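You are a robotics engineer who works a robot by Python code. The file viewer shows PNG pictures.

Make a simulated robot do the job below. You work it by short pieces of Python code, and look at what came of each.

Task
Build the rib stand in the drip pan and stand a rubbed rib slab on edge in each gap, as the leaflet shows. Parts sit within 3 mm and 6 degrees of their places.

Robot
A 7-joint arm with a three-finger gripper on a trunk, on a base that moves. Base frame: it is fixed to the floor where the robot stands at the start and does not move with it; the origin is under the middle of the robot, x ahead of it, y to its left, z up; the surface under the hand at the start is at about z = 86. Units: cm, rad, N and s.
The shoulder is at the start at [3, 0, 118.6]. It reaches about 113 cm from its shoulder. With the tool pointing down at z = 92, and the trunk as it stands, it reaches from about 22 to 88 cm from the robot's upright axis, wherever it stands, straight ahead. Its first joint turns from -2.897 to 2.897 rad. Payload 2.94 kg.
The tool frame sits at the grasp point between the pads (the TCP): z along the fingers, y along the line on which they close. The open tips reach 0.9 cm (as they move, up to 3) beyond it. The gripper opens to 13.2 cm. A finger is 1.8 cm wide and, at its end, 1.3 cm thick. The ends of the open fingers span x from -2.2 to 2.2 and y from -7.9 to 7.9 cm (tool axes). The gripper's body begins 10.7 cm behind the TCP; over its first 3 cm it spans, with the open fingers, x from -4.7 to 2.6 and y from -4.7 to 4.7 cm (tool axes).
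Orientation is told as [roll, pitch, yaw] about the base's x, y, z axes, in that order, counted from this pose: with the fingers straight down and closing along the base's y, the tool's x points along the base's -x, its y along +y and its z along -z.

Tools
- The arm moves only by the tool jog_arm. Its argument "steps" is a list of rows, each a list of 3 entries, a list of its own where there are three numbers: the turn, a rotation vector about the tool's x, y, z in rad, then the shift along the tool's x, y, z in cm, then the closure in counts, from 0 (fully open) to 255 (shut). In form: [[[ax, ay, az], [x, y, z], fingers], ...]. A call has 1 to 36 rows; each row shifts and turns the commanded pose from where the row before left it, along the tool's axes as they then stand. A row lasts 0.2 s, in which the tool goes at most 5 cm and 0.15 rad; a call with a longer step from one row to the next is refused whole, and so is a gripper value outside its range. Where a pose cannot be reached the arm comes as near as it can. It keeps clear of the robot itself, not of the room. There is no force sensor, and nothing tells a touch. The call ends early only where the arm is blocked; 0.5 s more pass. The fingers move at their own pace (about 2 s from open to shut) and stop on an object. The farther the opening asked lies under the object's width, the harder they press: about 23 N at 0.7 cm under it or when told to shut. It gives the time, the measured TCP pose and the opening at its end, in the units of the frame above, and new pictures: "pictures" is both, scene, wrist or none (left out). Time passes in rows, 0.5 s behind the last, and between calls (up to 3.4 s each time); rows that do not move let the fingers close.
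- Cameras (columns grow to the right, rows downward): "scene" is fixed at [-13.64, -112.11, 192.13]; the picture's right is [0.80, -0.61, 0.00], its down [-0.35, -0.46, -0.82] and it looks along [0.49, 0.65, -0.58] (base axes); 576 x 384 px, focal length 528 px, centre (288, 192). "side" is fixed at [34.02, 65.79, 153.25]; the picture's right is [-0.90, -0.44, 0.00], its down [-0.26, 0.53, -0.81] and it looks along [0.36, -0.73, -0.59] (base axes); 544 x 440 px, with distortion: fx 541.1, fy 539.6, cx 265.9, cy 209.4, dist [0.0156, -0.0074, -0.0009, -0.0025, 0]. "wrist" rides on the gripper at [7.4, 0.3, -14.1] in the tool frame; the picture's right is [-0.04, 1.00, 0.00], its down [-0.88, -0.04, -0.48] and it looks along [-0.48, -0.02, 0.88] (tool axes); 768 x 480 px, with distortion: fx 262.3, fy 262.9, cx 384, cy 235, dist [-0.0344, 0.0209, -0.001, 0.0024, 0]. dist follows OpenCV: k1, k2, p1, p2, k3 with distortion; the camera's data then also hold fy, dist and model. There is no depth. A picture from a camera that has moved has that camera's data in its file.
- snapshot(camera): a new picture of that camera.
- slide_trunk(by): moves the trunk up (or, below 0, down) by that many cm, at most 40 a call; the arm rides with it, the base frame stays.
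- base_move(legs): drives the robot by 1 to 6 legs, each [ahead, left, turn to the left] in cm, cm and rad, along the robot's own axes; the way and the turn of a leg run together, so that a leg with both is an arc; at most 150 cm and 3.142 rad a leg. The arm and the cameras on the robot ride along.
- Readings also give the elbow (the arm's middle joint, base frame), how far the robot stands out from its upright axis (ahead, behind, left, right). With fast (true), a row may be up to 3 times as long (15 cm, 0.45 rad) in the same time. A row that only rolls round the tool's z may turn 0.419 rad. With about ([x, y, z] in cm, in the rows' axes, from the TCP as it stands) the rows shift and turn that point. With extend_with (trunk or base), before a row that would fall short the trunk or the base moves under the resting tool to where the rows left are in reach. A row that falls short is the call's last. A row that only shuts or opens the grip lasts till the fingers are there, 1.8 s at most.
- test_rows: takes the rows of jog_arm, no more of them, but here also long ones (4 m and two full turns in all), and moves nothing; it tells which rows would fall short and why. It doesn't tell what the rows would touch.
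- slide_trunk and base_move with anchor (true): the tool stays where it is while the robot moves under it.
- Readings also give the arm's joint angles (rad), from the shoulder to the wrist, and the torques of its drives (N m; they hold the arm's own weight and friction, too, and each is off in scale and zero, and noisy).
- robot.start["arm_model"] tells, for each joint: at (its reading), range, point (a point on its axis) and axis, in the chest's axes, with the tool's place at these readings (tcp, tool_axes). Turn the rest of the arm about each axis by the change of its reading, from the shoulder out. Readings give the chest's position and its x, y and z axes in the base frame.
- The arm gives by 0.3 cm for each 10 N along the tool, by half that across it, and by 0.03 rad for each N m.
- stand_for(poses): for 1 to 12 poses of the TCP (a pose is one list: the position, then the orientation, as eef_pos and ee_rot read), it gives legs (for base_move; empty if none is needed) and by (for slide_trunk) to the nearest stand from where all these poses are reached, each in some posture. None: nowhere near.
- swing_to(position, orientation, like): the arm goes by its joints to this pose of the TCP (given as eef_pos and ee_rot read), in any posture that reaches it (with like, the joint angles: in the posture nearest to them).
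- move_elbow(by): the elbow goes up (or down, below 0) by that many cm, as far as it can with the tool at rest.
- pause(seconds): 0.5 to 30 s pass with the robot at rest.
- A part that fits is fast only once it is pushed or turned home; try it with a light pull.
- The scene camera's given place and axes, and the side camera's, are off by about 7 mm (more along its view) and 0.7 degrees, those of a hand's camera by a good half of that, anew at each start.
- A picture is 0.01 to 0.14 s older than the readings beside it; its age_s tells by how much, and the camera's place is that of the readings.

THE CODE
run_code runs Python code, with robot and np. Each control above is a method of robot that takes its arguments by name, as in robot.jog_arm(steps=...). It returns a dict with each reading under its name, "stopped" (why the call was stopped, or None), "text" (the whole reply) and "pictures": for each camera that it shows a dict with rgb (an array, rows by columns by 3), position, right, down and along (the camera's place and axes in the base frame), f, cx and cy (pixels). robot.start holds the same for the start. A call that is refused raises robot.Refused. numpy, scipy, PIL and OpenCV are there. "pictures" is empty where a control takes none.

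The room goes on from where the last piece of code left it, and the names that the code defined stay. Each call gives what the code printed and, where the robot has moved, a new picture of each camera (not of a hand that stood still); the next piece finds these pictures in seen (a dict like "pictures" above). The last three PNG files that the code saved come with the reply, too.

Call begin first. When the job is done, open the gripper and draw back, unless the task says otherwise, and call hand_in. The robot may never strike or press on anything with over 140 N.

Request:
begin()

```text
The code runs in /workdir/runs/start0.
t: 0.0
eef_pos: [49.79, 2.33, 119.47]
ee_rot: [-0.002, 0.002, -0.002]
grip_width: 13.2
joint angles: [-0.047, -0.063, 0.295, 1.815, 0.0, 1.093, 0.047]
joint torques: [0.58, -15.95, -18.15, -12.45, 0.05, 0.01, -0.01]
elbow: [10.83, 0.33, 161.64]
trunk travel left (down, up): [-25.0, 29.0]
robot x, y, heading: [-0.2, -0.43, -0.0]
stands out: [54.7, 27.0, 27.6, 27.0]
chest position: [0.38, 0.19, 118.56]
chest axes: [[1.0, 0.0, -0.0033], [0.0, 1.0, -0.0011], [0.0033, 0.0011, 1.0]]
at 0 s; pictures: scene, wrist, side
```

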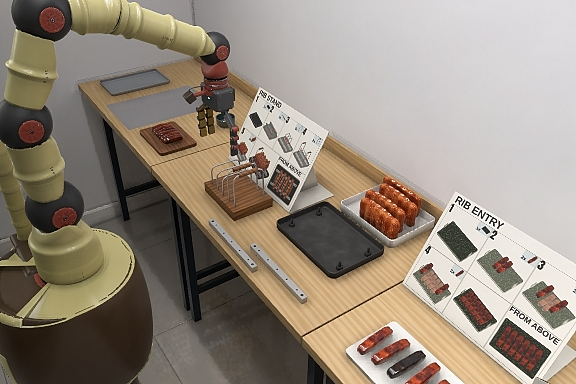

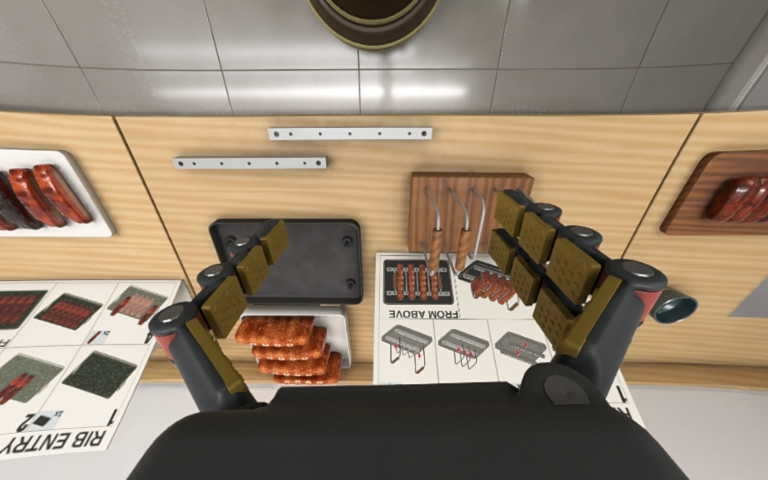

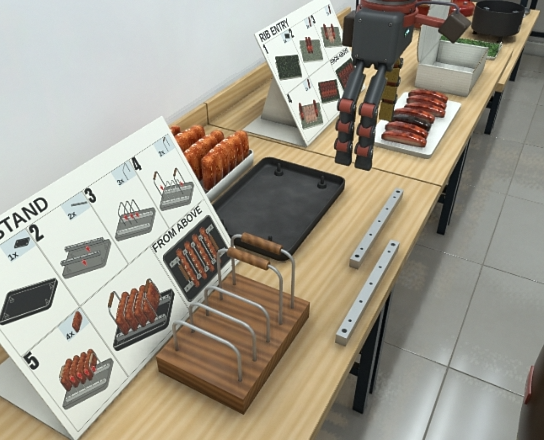

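```python
from PIL import Image
import cv2, json
print(robot.start.keys())
print(robot.start['text'])
print(robot.start['arm_model'])
P=robot.start['pictures']
for k,v in P.items():
    print(k,{a:(b if a!='rgb' else b.shape) for a,b in v.items()})
def crop(img,box,s,name):
    im=Image.fromarray(np.asarray(img).astype(np.uint8)).crop(box)
    im=im.resize((int(im.width*s),int(im.height*s)),Image.BICUBIC); im.save(name)
crop(P['side']['rgb'],(0,100,330,440),3.5,'a.png')
crop(P['scene']['rgb'],(180,70,460,320),4,'b.png')
crop(P['wrist']['rgb'],(160,100,560,400),3,'c.png')
```

```text
dict_keys(['stopped', 'text', 't', 'eef_pos', 'ee_rot', 'grip_width', 'joint angles', 'joint torques', 'elbow', 'trunk travel left (down, up)', 'robot x, y, heading', 'stands out', 'chest position', 'chest axes', 'pictures', 'arm_model'])
t: 0.0
eef_pos: [49.79, 2.33, 119.47]
ee_rot: [-0.002, 0.002, -0.002]
grip_width: 13.2
joint angles: [-0.047, -0.063, 0.295, 1.815, 0.0, 1.093, 0.047]
joint torques: [0.58, -15.95, -18.15, -12.45, 0.05, 0.01, -0.01]
elbow: [10.83, 0.33, 161.64]
trunk travel left (down, up): [-25.0, 29.0]
robot x, y, heading: [-0.2, -0.43, -0.0]
stands out: [54.7, 27.0, 27.6, 27.0]
chest position: [0.38, 0.19, 118.56]
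chest axes: [[1.0, 0.0, -0.0033], [0.0, 1.0, -0.0011], [0.0033, 0.0011, 1.0]]
{'at': [-0.04695, -0.06248, 0.29444, 1.81497, -0.00017, 1.0924, 0.04712], 'range': [[-2.86234, 2.86234], [-1.46608, 2.05949], [-0.45379, 1.65806], [0.03491, 2.56563], [-2.86234, 2.86234], [-2.00713, 2.00713], [-3.00197, 3.00197]], 'point': [[2.67, -0.11, -17.68], [2.61, -0.13, 0.12], [1.14, -0.22, 22.43], [10.25, 0.19, 43.26], [23.89, 0.84, 40.95], [48.85, 2.02, 28.17], [48.89, 2.03, 21.17]], 'axis': [[0.0033, 0.0011, -1.0], [-0.047, 0.9989, 0.0009], [-0.047, 0.9989, 0.0009], [-0.047, 0.9989, 0.0009], [0.8893, 0.0422, -0.4554], [-0.0471, 0.9989, 0.0008], [0.0056, 0.001, -1.0]], 'slides': [False, False, False, False, False, False, False], 'tcp': [49.0, 2.05, 1.37], 'tool_axes': [[-1.0, 0.0, -0.0056], [0.0, 1.0, 0.001], [0.0056, 0.001, -1.0]]}
scene {'position': array([ -13.64, -112.11,  192.13]), 'right': array([ 0.7958, -0.6055,  0.    ]), 'down': array([-0.3493, -0.4591, -0.8169]), 'along': array([ 0.4946,  0.6501, -0.5768]), 'f': 527.5, 'cx': 288.0, 'cy': 192.0, 'age_s': 0.024, 'rgb': (384, 576, 3)}
wrist {'position': array([ 42.54,   2.55, 133.48]), 'right': array([ 0.0422,  0.9991, -0.0014]), 'down': array([ 0.8797, -0.0365,  0.4743]), 'along': array([ 0.4738, -0.0212, -0.8804]), 'f': 262.3, 'cx': 384.0, 'cy': 235.0, 'fy': 262.9, 'dist': array([-0.0344,  0.0209, -0.001 ,  0.0024,  0.    ]), 'model': 'radial', 'age_s': 0.042, 'rgb': (480, 768, 3)}
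side {'position': array([ 34.02,  65.79, 153.25]), 'right': array([-0.8978, -0.4404,  0.    ]), 'down': array([-0.2589,  0.5279, -0.8088]), 'along': array([ 0.3562, -0.7262, -0.588 ]), 'f': 541.1, 'cx': 265.9, 'cy': 209.4, 'fy': 539.6, 'dist': array([ 0.0156, -0.0074, -0.0009, -0.0025,  0.    ]), 'model': 'radial', 'age_s': 0.03, 'rgb': (440, 544, 3)}
at 0 s; pictures: a.png, b.png, c.png
```

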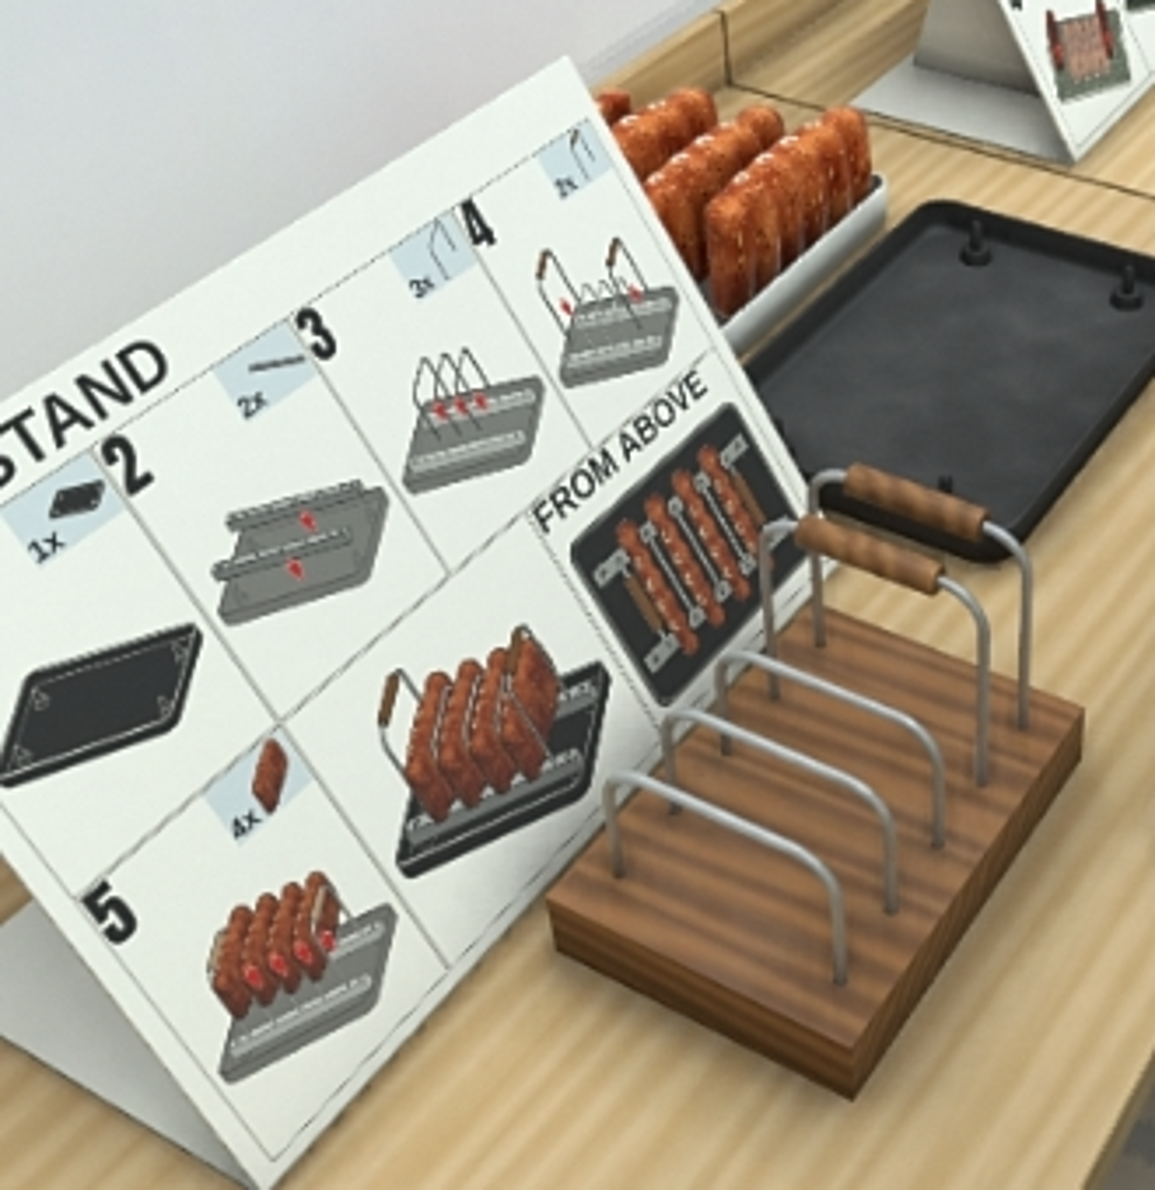

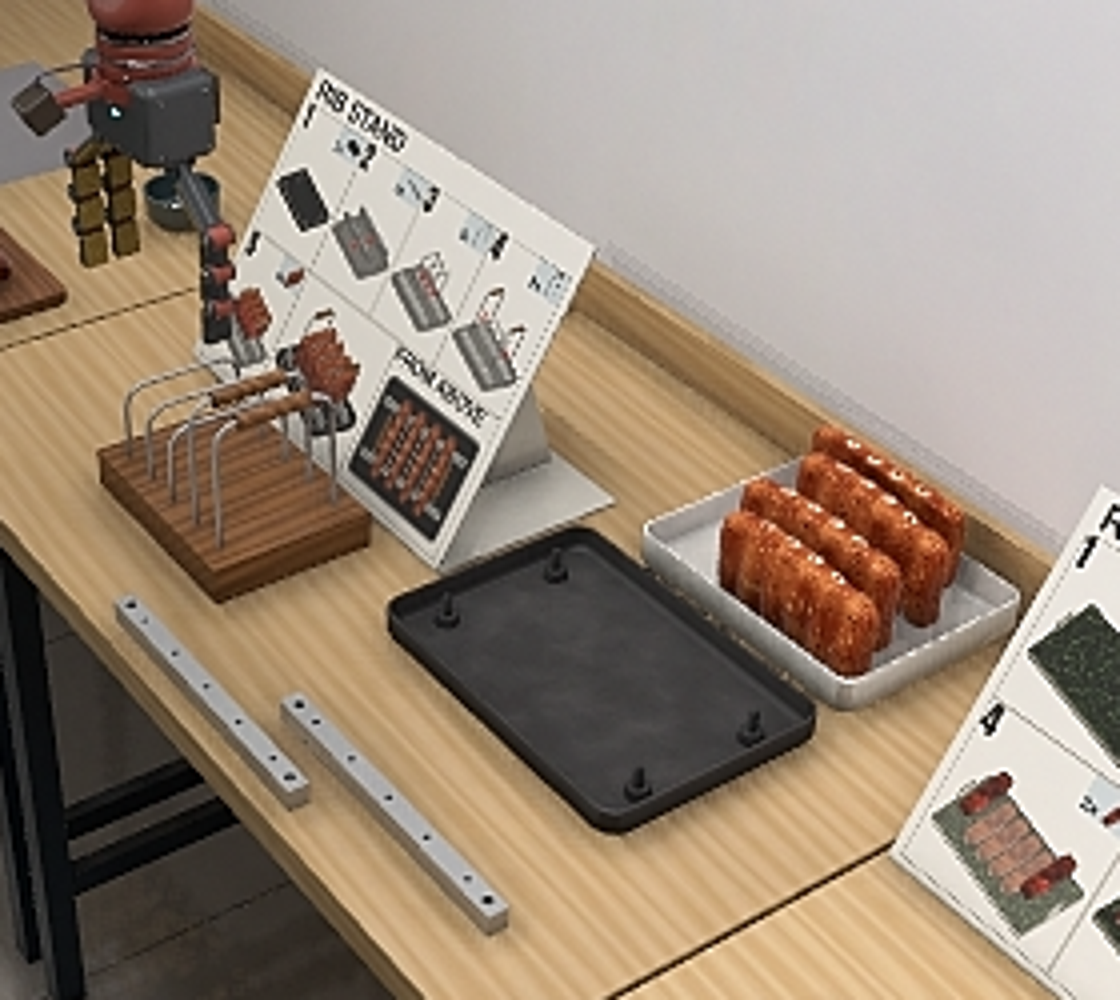

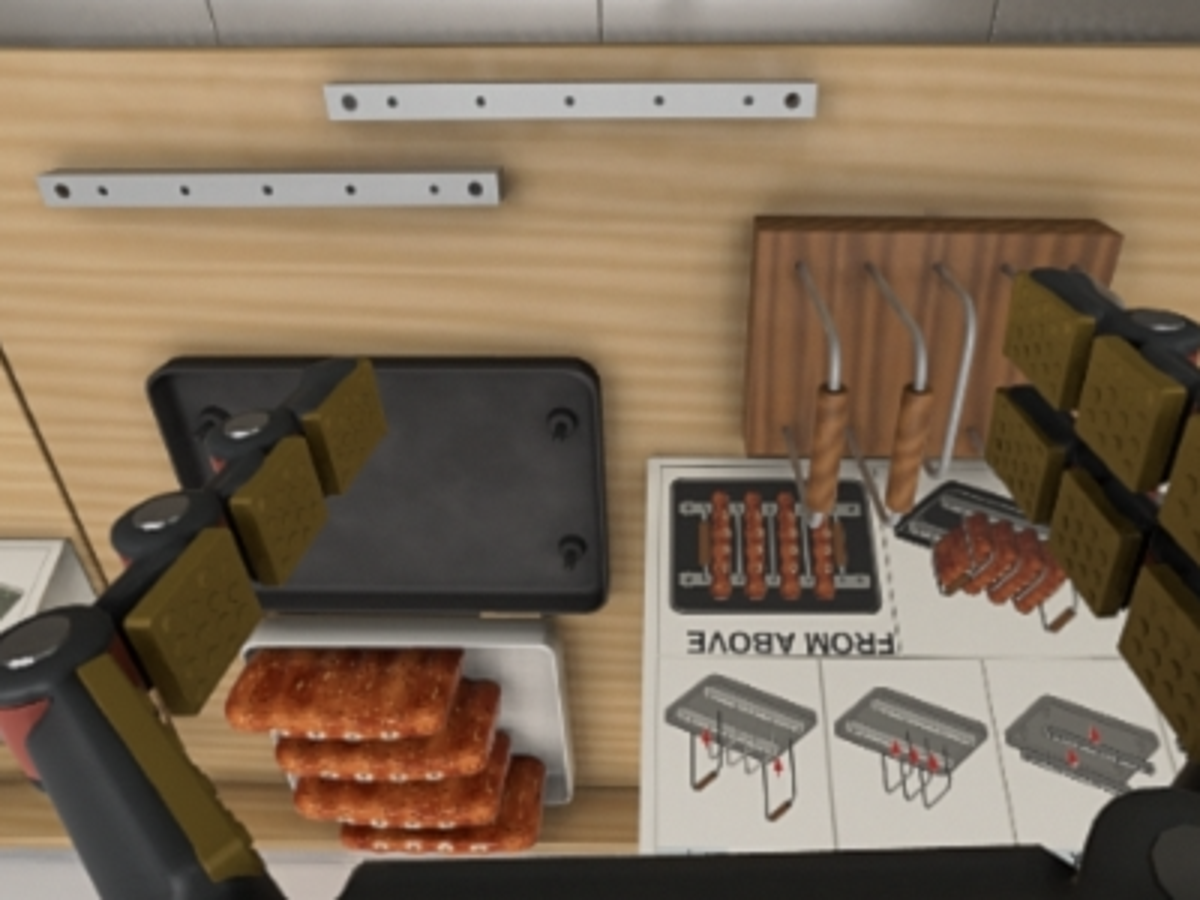

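```python
from scipy.spatial.transform import Rotation as Rot
from scipy.optimize import least_squares
np.set_printoptions(precision=3,suppress=True,linewidth=150)
R0=np.diag([-1.,1,-1])
def rpy2R(r): return Rot.from_euler('xyz',r).as_matrix()@R0
def R2rpy(R): return Rot.from_matrix(R@R0).as_euler('xyz')
def camK(c): 
    return np.array([[c['f'],0,c['cx']],[0,c.get('fy',c['f']),c['cy']],[0,0,1.]]), np.array(c.get('dist',np.zeros(5)),float)
def camR(c):
    M=np.array([c['right'],c['down'],c['along']],float).T
    U,S,Vt=np.linalg.svd(M); return U@Vt
def ray(c,uv):
    K,D=camK(c)
    p=cv2.undistortPointsIter(np.array(uv,float).reshape(-1,1,2),K,D,None,None,(3,50,1e-10)).reshape(-1,2)
    d=np.c_[p,np.ones(len(p))]@camR(c).T
    return d/np.linalg.norm(d,axis=1,keepdims=True)
def onz(c,uv,z):
    d=ray(c,uv); o=np.array(c['position'],float)
    return o+d*((z-o[2])/d[:,2])[:,None]
def proj(c,X):
    K,D=camK(c); X=np.array(X,float).reshape(-1,3)
    Xc=(X-c['position'])@camR(c)
    return cv2.projectPoints(Xc,np.zeros(3),np.zeros(3),K,D)[0].reshape(-1,2)
def tri(obs):
    A=np.zeros((3,3));b=np.zeros(3)
    for c,uv in obs:
        d=ray(c,uv)[0];M=np.eye(3)-np.outer(d,d);A+=M;b+=M@c['position']
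    X=np.linalg.solve(A,b)
    return X,[proj(c,X)[0]-uv for c,uv in obs]
w=P['wrist'];s=P['side'];sc=P['scene']
def cw(x,y): return (160+x/3-.5,100+y/3-.5)
print('rail1',onz(w,[cw(349,102),cw(392,102),cw(481,101),cw(569,101),cw(659,100),cw(748,100),cw(792,100)],87.3))
print('rail2',onz(w,[cw(62,190),cw(102,190),cw(185,190),cw(267,190),cw(350,189),cw(434,189),cw(475,188)],87.3))
print('pins',onz(w,[cw(562,422),cw(572,547),cw(212,420)],87))
print('pins scene',onz(sc,[(180+x/4,70+y/4) for x,y in [(447,615),(555,572),(752,733),(638,787)]],87))
print('block',onz(w,[cw(755,230),cw(1122,235),cw(745,455)],89))
print('leaflet',onz(w,[cw(650,460)],86), tri([(sc,(180+595/4,70+248/4)),(s,(567/3.5,100+57/3.5))]))
print('handle',tri([(w,cw(833,388)),(s,(990/3.5,100+522/3.5))]))
print('slab',onz(sc,[(180+x/4,70+y/4) for x,y in [(725,590),(860,675)]],87))
print(Rot.from_matrix(rpy2R(robot.start['ee_rot']).T@camR(w)).as_matrix(), rpy2R(robot.start['ee_rot']).T@(w['position']-np.array(robot.start['eef_pos'])))
print({k:v for k,v in robot.start.items() if k not in('pictures','text','arm_model')})
```

```text
rail1 [[ 47.457 -15.844  87.3  ]
 [ 47.576 -13.43   87.3  ]
 [ 47.766  -8.447  87.3  ]
 [ 47.997  -3.556  87.3  ]
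 [ 48.171   1.43   87.3  ]
 [ 48.383   6.345  87.3  ]
 [ 48.484   8.775  87.3  ]]
rail2 [[ 51.458 -34.101  87.3  ]
 [ 51.565 -31.706  87.3  ]
 [ 51.795 -26.735  87.3  ]
 [ 52.028 -21.84   87.3  ]
 [ 52.207 -16.898  87.3  ]
 [ 52.443 -11.946  87.3  ]
 [ 52.499  -9.53   87.3  ]]
pins [[ 68.433  -6.19   87.   ]
 [ 79.087  -6.628  87.   ]
 [ 67.31  -30.319  87.   ]]
pins scene [[ 66.846  -8.296  87.   ]
 [ 77.301  -9.193  87.   ]
 [ 76.32  -33.074  87.   ]
 [ 65.721 -32.277  87.   ]]
block [[55.214  6.625 89.   ]
 [56.348 27.806 89.   ]
 [70.321  6.066 89.   ]]
leaflet [[72.334 -0.449 86.   ]] (array([ 86.711,  -2.054, 111.296]), [array([ 0.818, -1.428]), array([1.865, 2.52 ])])
handle (array([ 59.135,   9.164, 101.034]), [array([-0.006, -1.319]), array([-0.962, -0.752])])
slab [[ 86.702 -19.346  87.   ]
 [ 87.583 -33.316  87.   ]]
[[-0.04  -0.879 -0.476]
 [ 0.999 -0.036 -0.019]
 [-0.001 -0.476  0.879]] [  7.278   0.178 -13.996]
{'stopped': None, 't': 0.0, 'eef_pos': [49.79, 2.33, 119.47], 'ee_rot': [-0.002, 0.002, -0.002], 'grip_width': 13.2, 'joint angles': [-0.047, -0.063, 0.295, 1.815, 0.0, 1.093, 0.047], 'joint torques': [0.58, -15.95, -18.15, -12.45, 0.05, 0.01, -0.01], 'elbow': [10.83, 0.33, 161.64], 'trunk travel left (down, up)': [-25.0, 29.0], 'robot x, y, heading': [-0.2, -0.43, -0.0], 'stands out': [54.7, 27.0, 27.6, 27.0], 'chest position': [0.38, 0.19, 118.56], 'chest axes': [[1.0, 0.0, -0.0033], [0.0, 1.0, -0.0011], [0.0033, 0.0011, 1.0]]}
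at 0 s; pictures: none, as the robot has not moved
```

```python
print('edge',onz(w,[cw(10,47),cw(600,45),cw(1190,45)],86))
print('slab tops',onz(sc,[(180+x/4,70+y/4) for x,y in [(735,515),(865,605),(755,482),(890,565),(812,455),(940,545),(825,430),(955,515)]],94.5))
print('slab tops w',onz(w,[cw(240,735),cw(435,735),cw(285,775),cw(480,775),cw(305,822),cw(495,822),cw(350,848),cw(535,848)],94.5))
poses=[[48,-3,87,0,0,0],[52,-22,87,0,0,0],[64,25,98,0,0,0],[100,-20,93,0,0,1.52],[100,-20,110,0,0,1.52],[88,-27,93,0,0,1.52],[73,-20,93,0,0,0]]
print(robot.stand_for(poses=poses)['text'])
poses=[[48,-3,87,0,0,0],[52,-22,87,0,0,0],[64,25,98,0,0,0],[100,-20,93,0,0,-1.62],[100,-20,110,0,0,-1.62],[88,-27,93,0,0,-1.62],[73,-20,93,0,0,0]]
print(robot.stand_for(poses=poses)['text'])
```

```text
edge [[ 43.857 -34.775  86.   ]
 [ 45.32   -1.72   86.   ]
 [ 46.649  30.859  86.   ]]
slab tops [[ 86.841 -19.469  94.5  ]
 [ 86.57  -33.585  94.5  ]
 [ 91.286 -17.164  94.5  ]
 [ 91.712 -31.334  94.5  ]
 [ 97.725 -17.219  94.5  ]
 [ 96.688 -31.92   94.5  ]
 [101.262 -15.262  94.5  ]
 [100.636 -29.965  94.5  ]]
slab tops w [[ 89.787 -31.73   94.5  ]
 [ 90.168 -17.113  94.5  ]
 [ 94.371 -29.641  94.5  ]
 [ 94.755 -14.526  94.5  ]
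 [100.157 -29.676  94.5  ]
 [100.535 -14.278  94.5  ]
 [103.662 -26.859  94.5  ]
 [104.046 -11.519  94.5  ]]
legs: [[22.5, -15.0, 0.0]]
by: 10.0
legs: [[22.5, -15.0, 0.0]]
by: 10.0
at 0 s; pictures: scene, wrist, side
```

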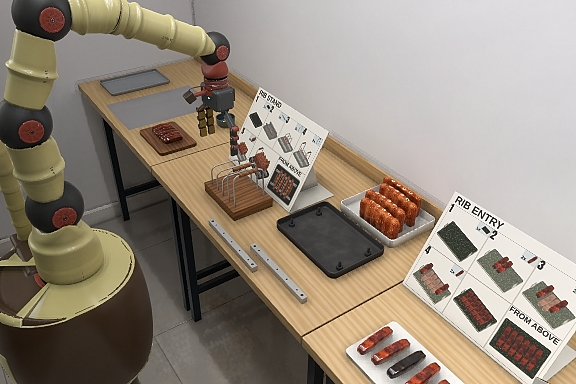

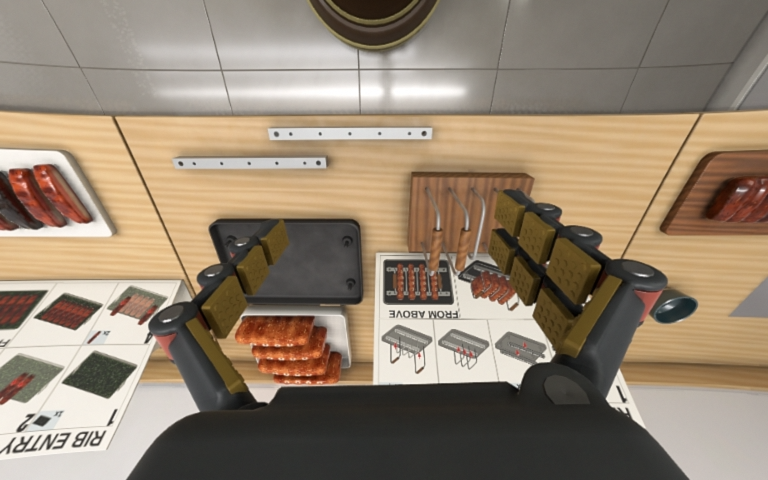

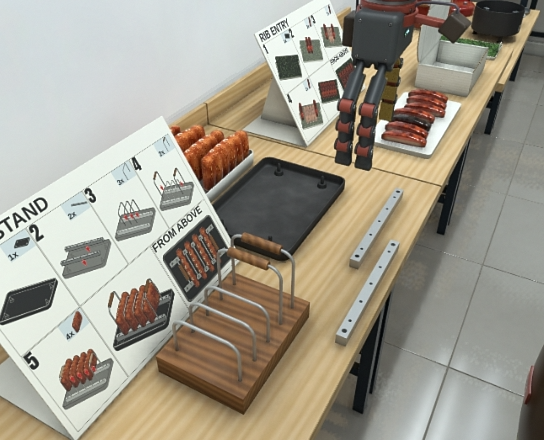

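```python
LOG=[]
class St: pass
S=St(); S.g=0
def upd(r):
    S.r=r; S.p=np.array(r['eef_pos']); S.R=rpy2R(r['ee_rot'])
    if r.get('stopped'): print('STOPPED',r['stopped'])
    return r
def sync(): S.cp=S.p.copy(); S.cR=S.R.copy()
def rows_to(p0,R0_,p1,R1,g,step=3.,rstep=0.12,nmin=1):
    rv=Rot.from_matrix(R0_.T@R1).as_rotvec(); d=np.array(p1,float)-p0
    n=int(max(nmin,np.ceil(np.linalg.norm(d)/step-1e-9),np.ceil(np.linalg.norm(rv)/rstep-1e-9)))
    rows=[];R=R0_.copy()
    for i in range(n):
        rows.append([(rv/n).tolist(),(R.T@d/n).tolist(),g]); R=R@Rot.from_rotvec(rv/n).as_matrix()
    return rows
def show():
    r=S.r
    print('t',r['t'],'pos',S.p,'rpy',r['ee_rot'],'w',r['grip_width'],'| err',S.p-S.cp,Rot.from_matrix(S.R@S.cR.T).as_rotvec())
def go(p=None,R=None,g=None,step=3.,rstep=0.12,pic=None,hold=0,q=False):
    p=S.cp if p is None else np.array(p,float)
    R=S.cR if R is None else (rpy2R(R) if np.size(R)==3 else R)
    if g is not None: S.g=g
    rows=rows_to(S.cp,S.cR,p,R,S.g,step,rstep)+[[[0,0,0],[0,0,0],S.g]]*hold
    while rows:
        ch,rows=rows[:36],rows[36:]
        kw={'pictures':pic} if (pic and not rows) else {}
        r=upd(robot.jog_arm(steps=ch,**kw))
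        if r.get('stopped'):
            print(r['text']); sync(); raise RuntimeError('stopped')
    S.cp=p.copy();S.cR=R.copy()
    if not q: show()
    return r
def snap(cam='wrist',tag=''):
    r=robot.snapshot(camera=cam); c=dict(r['pictures'][cam]); c['tag']=tag; c['p']=S.p.copy(); c['R']=S.R.copy(); c['cp']=S.cp.copy(); c['cR']=S.cR.copy(); c['cam']=cam; c['w']=S.r['grip_width']
    LOG.append(c); c['i']=len(LOG)-1
    return c
r=upd(robot.base_move(legs=[[12,-10,0]])); sync(); print(r['text'])
c=snap(); print(S.R.T@(c['position']-S.p), S.R.T@camR(c))
```

```text
t: 2.0
eef_pos: [62.03, -7.34, 119.39]
ee_rot: [-0.002, 0.003, -0.002]
grip_width: 13.2
joint angles: [-0.047, -0.061, 0.293, 1.813, -0.002, 1.094, 0.049]
joint torques: [-0.17, -16.72, -18.54, -12.21, 0.09, 0.0, 0.01]
elbow: [23.12, -9.37, 161.89]
trunk travel left (down, up): [-25.0, 29.0]
robot x, y, heading: [12.08, -9.54, 0.001]
stands out: [54.9, 27.7, 27.5, 27.0]
chest position: [12.7, -9.55, 118.54]
chest axes: [[1.0, 0.0002, -0.004], [-0.0002, 1.0, -0.0008], [0.004, 0.0008, 1.0]]
[  7.203   0.308 -14.059] [[-0.041 -0.879 -0.476]
 [ 0.999 -0.037 -0.019]
 [-0.001 -0.476  0.879]]
at 2 s; pictures: scene, wrist, side
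```

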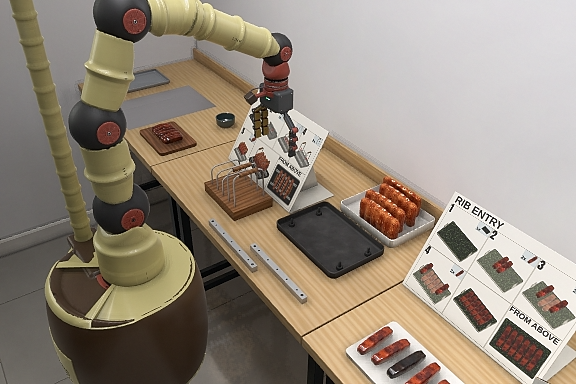

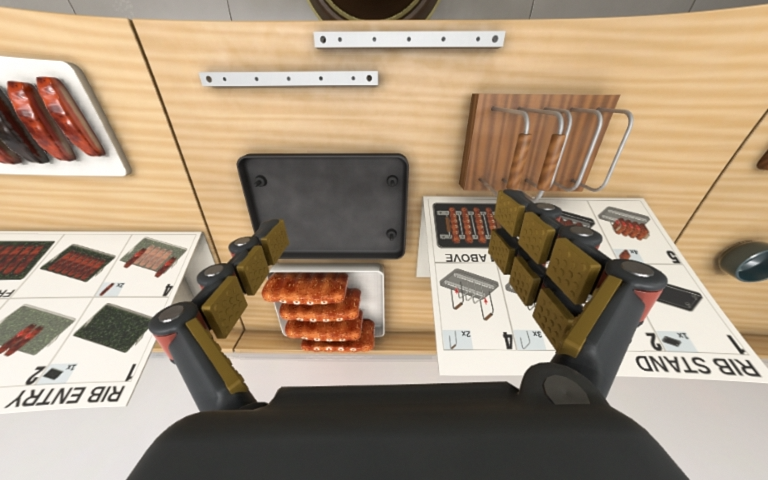

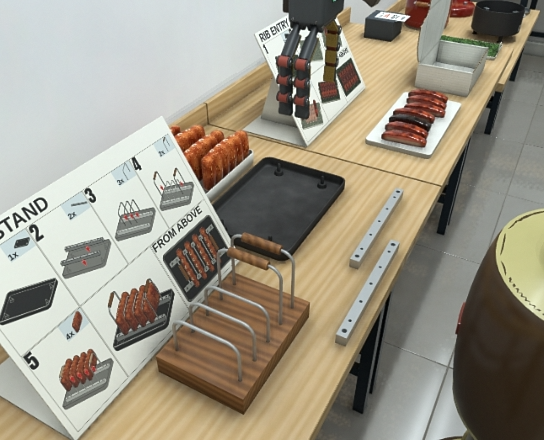

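```python
go([70,12,113],[0,-0.7,0])
c=snap(tag='leaflet'); print(S.R.T@(c['position']-S.p))
im=Image.fromarray(c['rgb']).rotate(180); im=im.crop((130,90,630,480)); im.resize((1500,1170),Image.BICUBIC).save('a.png')
```

```text
t 4.8 pos [ 69.81  12.02 113.14] rpy [0.004, -0.704, -0.001] w 13.2 | err [-0.19  0.02  0.14] [ 0.003 -0.004  0.002]
[  7.275   0.282 -14.035]
at 5 s; pictures: scene, wrist, side, a.png
```

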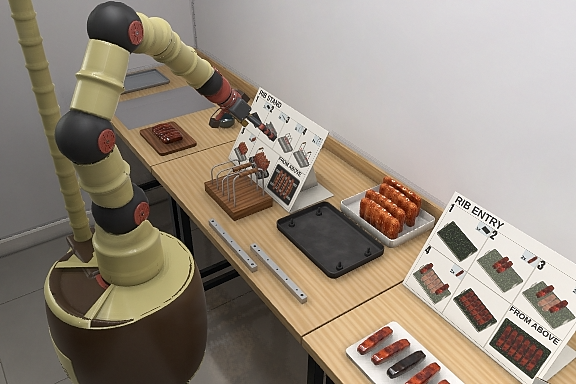

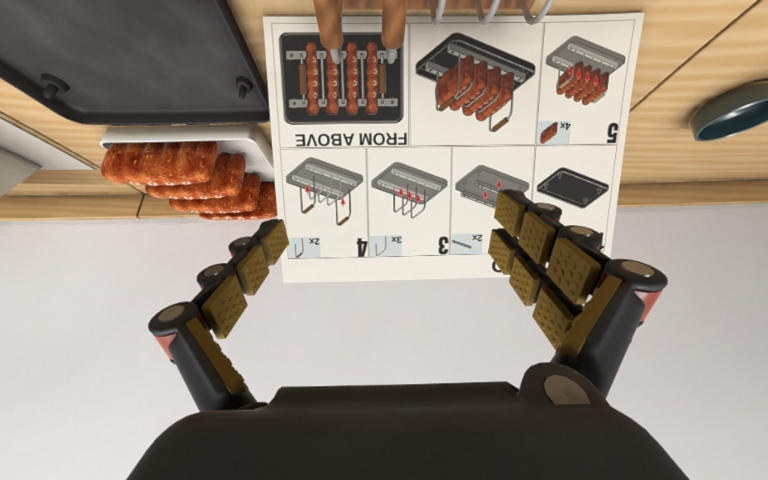

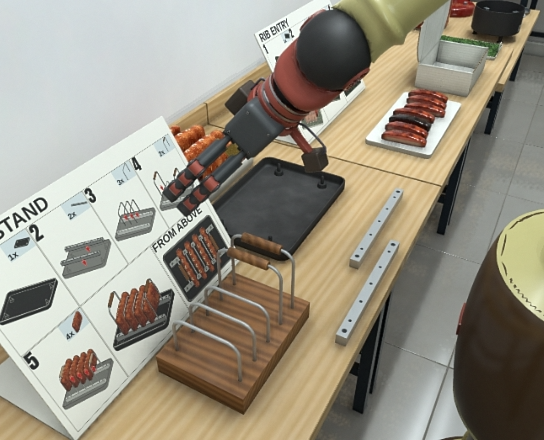

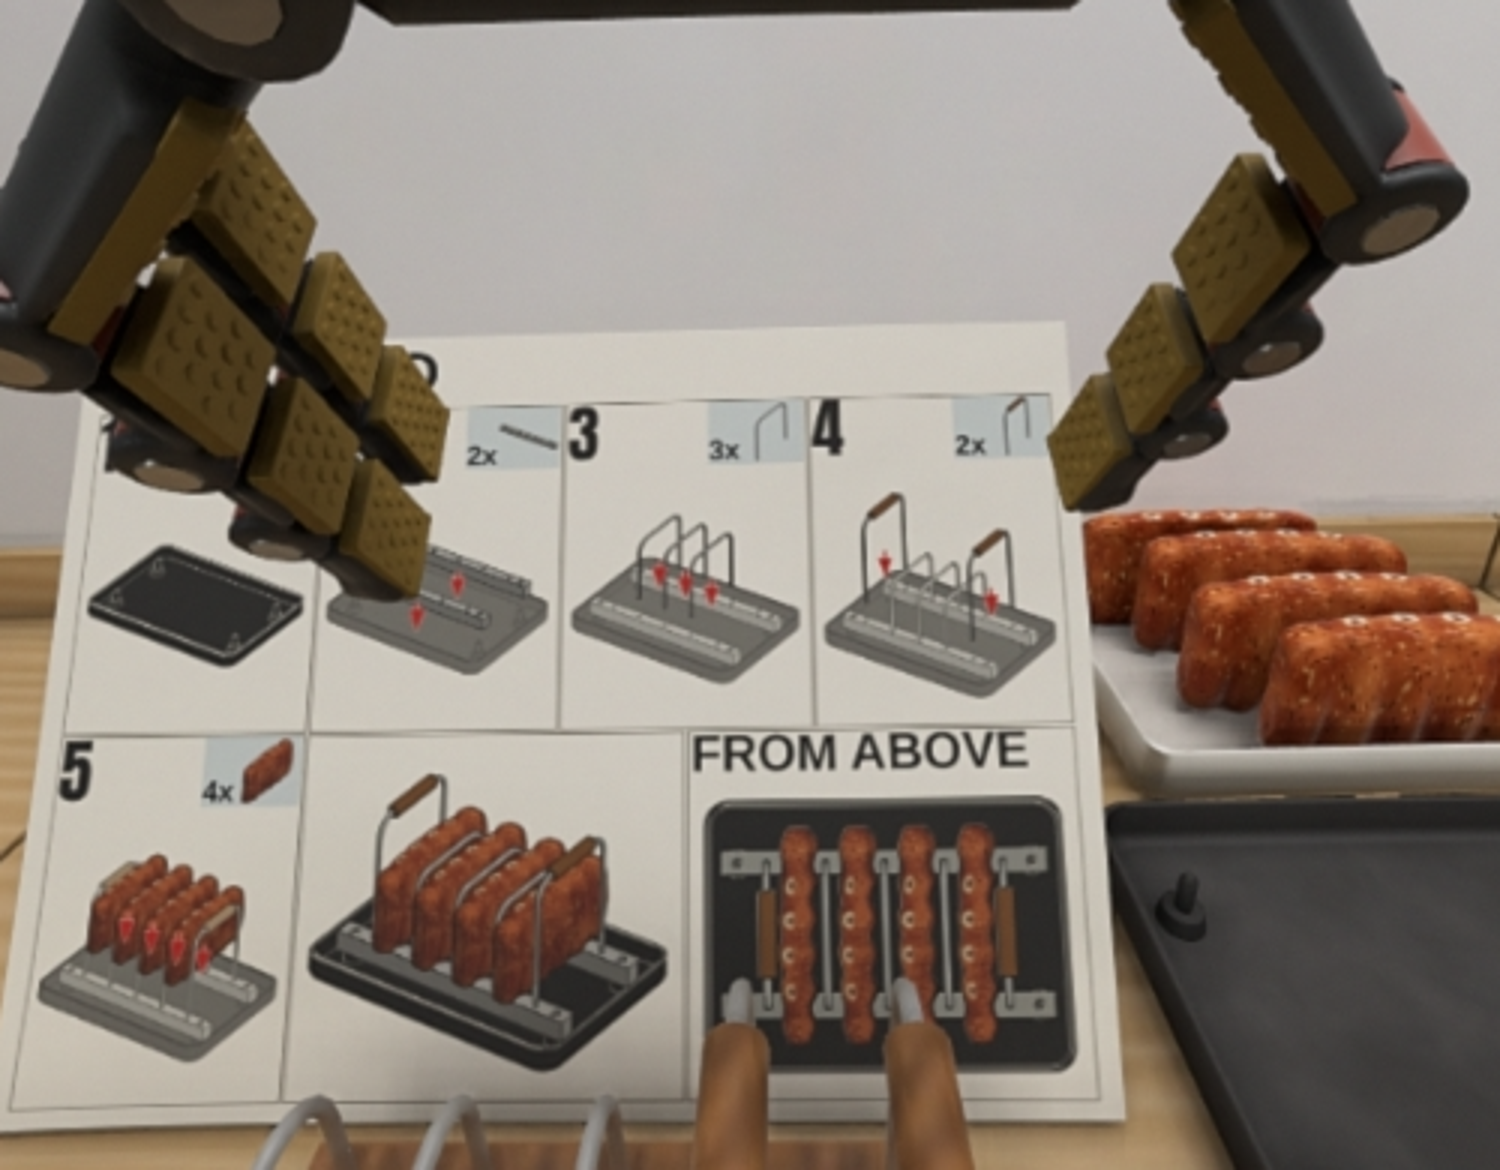

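```python
YAW=-0.045
go([60,-5,114],[0,0,YAW],q=True)
views=[([50,-14,102],[0,0,YAW]),([47,-4,96],[0,0,YAW]),([51,-22,96],[0,0,YAW]),([53,-17,101],[0,0,0.7]),([54,-16,102],[0,0,1.4]),([52,-15,101],[0,0,-0.7]),([54,-16,102],[0,0,-1.4]),
([52,-15,100],[0,0.35,YAW]),([50,-15,100],[0,-0.35,YAW]),([54,-13,101],[0.35,0,YAW]),([54,-18,101],[-0.35,0,YAW]),([66,-19,100],[0,0.2,YAW]),([68,-19,97],[0,0,YAW])]
for p,o in views:
    go(p,o,hold=1); c=snap(tag='cal'); print('   cam in tool',S.R.T@(c['position']-S.p))
def sheet(cs,name,nc=3,s=0.66):
    ims=[cv2.resize(c['rgb'],None,fx=s,fy=s,interpolation=cv2.INTER_AREA) for c in cs]
    while len(ims)%nc: ims.append(ims[0]*0)
    Image.fromarray(np.vstack([np.hstack(ims[i:i+nc]) for i in range(0,len(ims),nc)])).save(name)
sheet(LOG[2:],'a.png')
```

```text
t 9.1 pos [ 49.95 -14.28 102.26] rpy [-0.001, 0.001, -0.042] w 13.2 | err [-0.05 -0.28  0.26] [-0.001  0.001  0.003]
   cam in tool [  7.27    0.222 -14.023]
t 10.6 pos [46.79 -4.23 96.54] rpy [0.0, 0.0, -0.042] w 13.2 | err [-0.21 -0.23  0.54] [0.    0.    0.003]
   cam in tool [  7.268   0.285 -13.94 ]
t 12.8 pos [ 50.77 -22.12  96.28] rpy [0.0, 0.002, -0.04] w 13.2 | err [-0.23 -0.12  0.28] [0.    0.002 0.005]
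   cam in tool [  7.286   0.29  -14.075]
t 15.5 pos [ 52.95 -17.24 101.3 ] rpy [0.003, 0.003, 0.705] w 13.2 | err [-0.05 -0.24  0.3 ] [0.    0.004 0.005]
   cam in tool [  7.159   0.242 -13.958]
t 17.1 pos [ 53.86 -16.04 102.27] rpy [0.003, 0.001, 1.404] w 13.2 | err [-0.14 -0.04  0.27] [-0.     0.003  0.004]
   cam in tool [  7.391   0.068 -14.092]
t 21.3 pos [ 51.92 -15.02 101.2 ] rpy [-0.001, 0.0, -0.697] w 13.2 | err [-0.08 -0.02  0.2 ] [-0.001  0.001  0.003]
   cam in tool [  7.235   0.294 -13.98 ]
t 23.1 pos [ 53.93 -15.94 102.09] rpy [0.002, 0.001, -1.395] w 13.2 | err [-0.07  0.06  0.09] [ 0.001 -0.002  0.005]
   cam in tool [  7.159   0.403 -14.022]
t 26.1 pos [ 51.84 -15.11 100.19] rpy [0.003, 0.351, -0.039] w 13.2 | err [-0.16 -0.11  0.19] [0.003 0.001 0.005]
   cam in tool [  7.271   0.342 -13.886]
t 28.1 pos [ 49.89 -15.07 100.25] rpy [-0.001, -0.345, -0.041] w 13.2 | err [-0.11 -0.07  0.25] [-0.001  0.005  0.004]
   cam in tool [  7.323   0.339 -14.023]
t 29.9 pos [ 53.89 -13.   101.23] rpy [0.355, -0.002, -0.038] w 13.2 | err [-0.11  0.    0.23] [ 0.005 -0.002  0.007]
   cam in tool [  7.187   0.386 -14.067]
t 31.7 pos [ 53.91 -17.94 101.09] rpy [-0.35, 0.001, -0.043] w 13.2 | err [-0.09  0.06  0.09] [0.    0.001 0.002]
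   cam in tool [  7.183   0.368 -14.147]
t 33.5 pos [ 66.11 -19.01  99.98] rpy [0.006, 0.206, -0.036] w 13.2 | err [ 0.11 -0.01 -0.02] [0.006 0.006 0.008]
   cam in tool [  7.282   0.421 -14.045]
t 34.6 pos [ 68.08 -18.91  97.06] rpy [0.002, 0.006, -0.037] w 13.2 | err [0.08 0.09 0.06] [0.002 0.006 0.008]
   cam in tool [  7.155   0.187 -14.097]
at 35 s; pictures: scene, wrist, side, a.png
```

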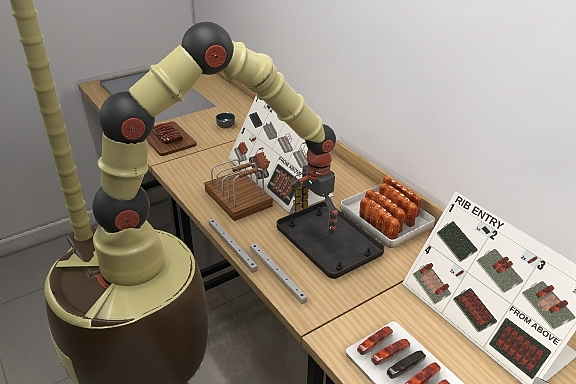

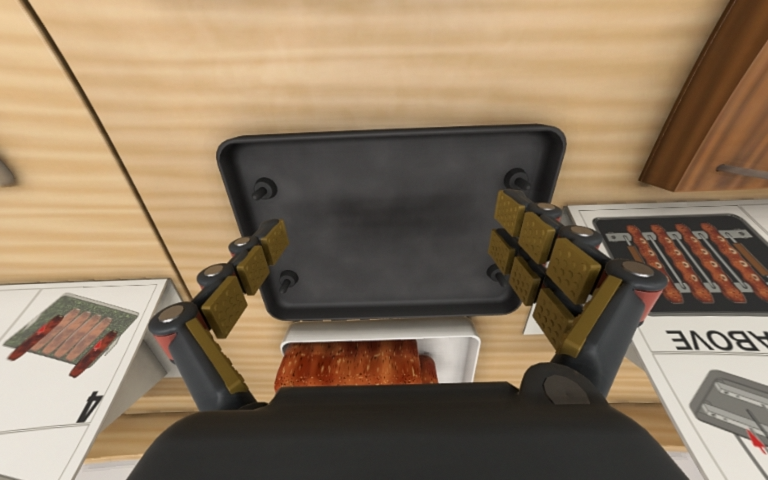

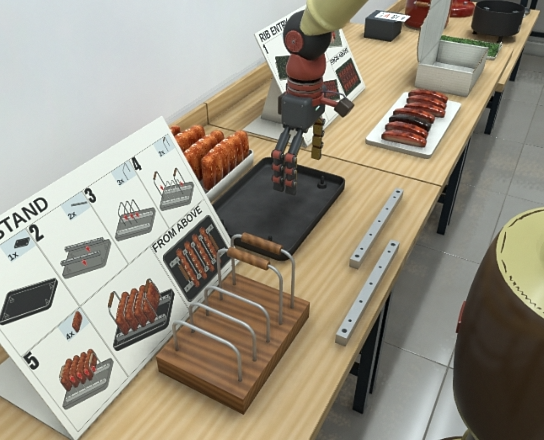

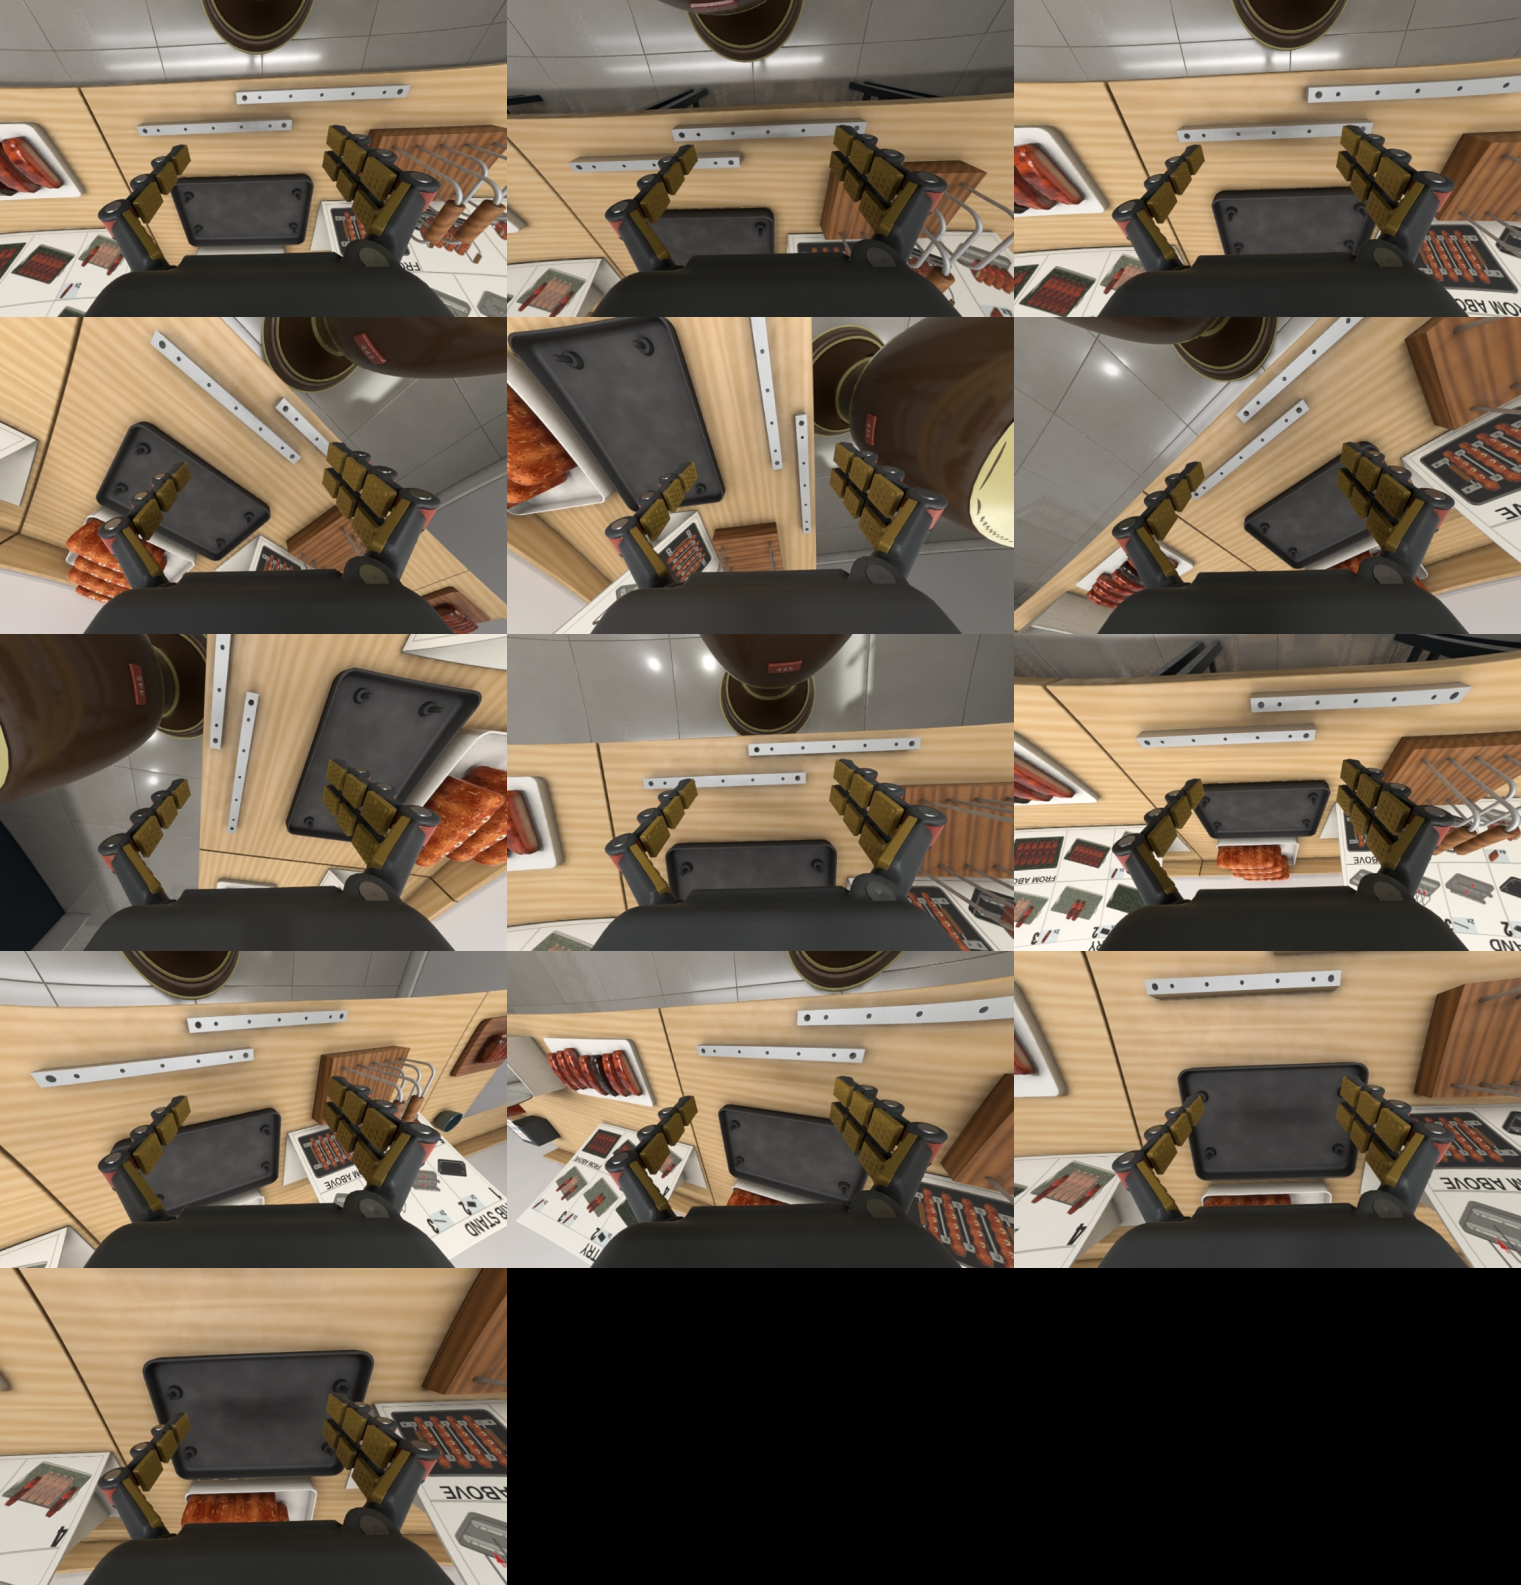

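```python
def warp(c,o,u,v,nu,nv,res):
    # plane image: centre o, columns along u, rows along v
    a=(np.arange(nu)-(nu-1)/2)*res;b=(np.arange(nv)-(nv-1)/2)*res
    X=np.array(o,float)+a[None,:,None]*np.array(u)+b[:,None,None]*np.array(v)
    K,D=camK(c); Xc=(X.reshape(-1,3)-c['position'])@camR(c)
    x=Xc[:,0]/Xc[:,2];y=Xc[:,1]/Xc[:,2];r2=x*x+y*y
    f=1+D[0]*r2+D[1]*r2*r2
    xd=x*f+2*D[2]*x*y+D[3]*(r2+2*x*x);yd=y*f+D[2]*(r2+2*y*y)+2*D[3]*x*y
    U=(K[0,0]*xd+K[0,2]).reshape(nv,nu).astype(np.float32);V=(K[1,1]*yd+K[1,2]).reshape(nv,nu).astype(np.float32)
    U[(Xc[:,2]<0).reshape(nv,nu)]=-10
    return cv2.remap(np.ascontiguousarray(c['rgb']),U,V,cv2.INTER_CUBIC),X
ey=np.array([np.sin(0.043),np.cos(0.043),0]);ex=np.array([np.cos(0.043),-np.sin(0.043),0]);ez=np.array([0,0,1.])
ims=[]
for c in [LOG[0]]+LOG[2:14]:
    a,_=warp(c,[48,-3.5,87.3],ey,ex,600,70,0.05);b,_=warp(c,[52,-21.8,87.3],ey,ex,600,70,0.05)
    ims.append(np.hstack([a,b]))
Image.fromarray(np.vstack(ims)).save('a.png')
```

```text
at 35 s; pictures: a.png
```

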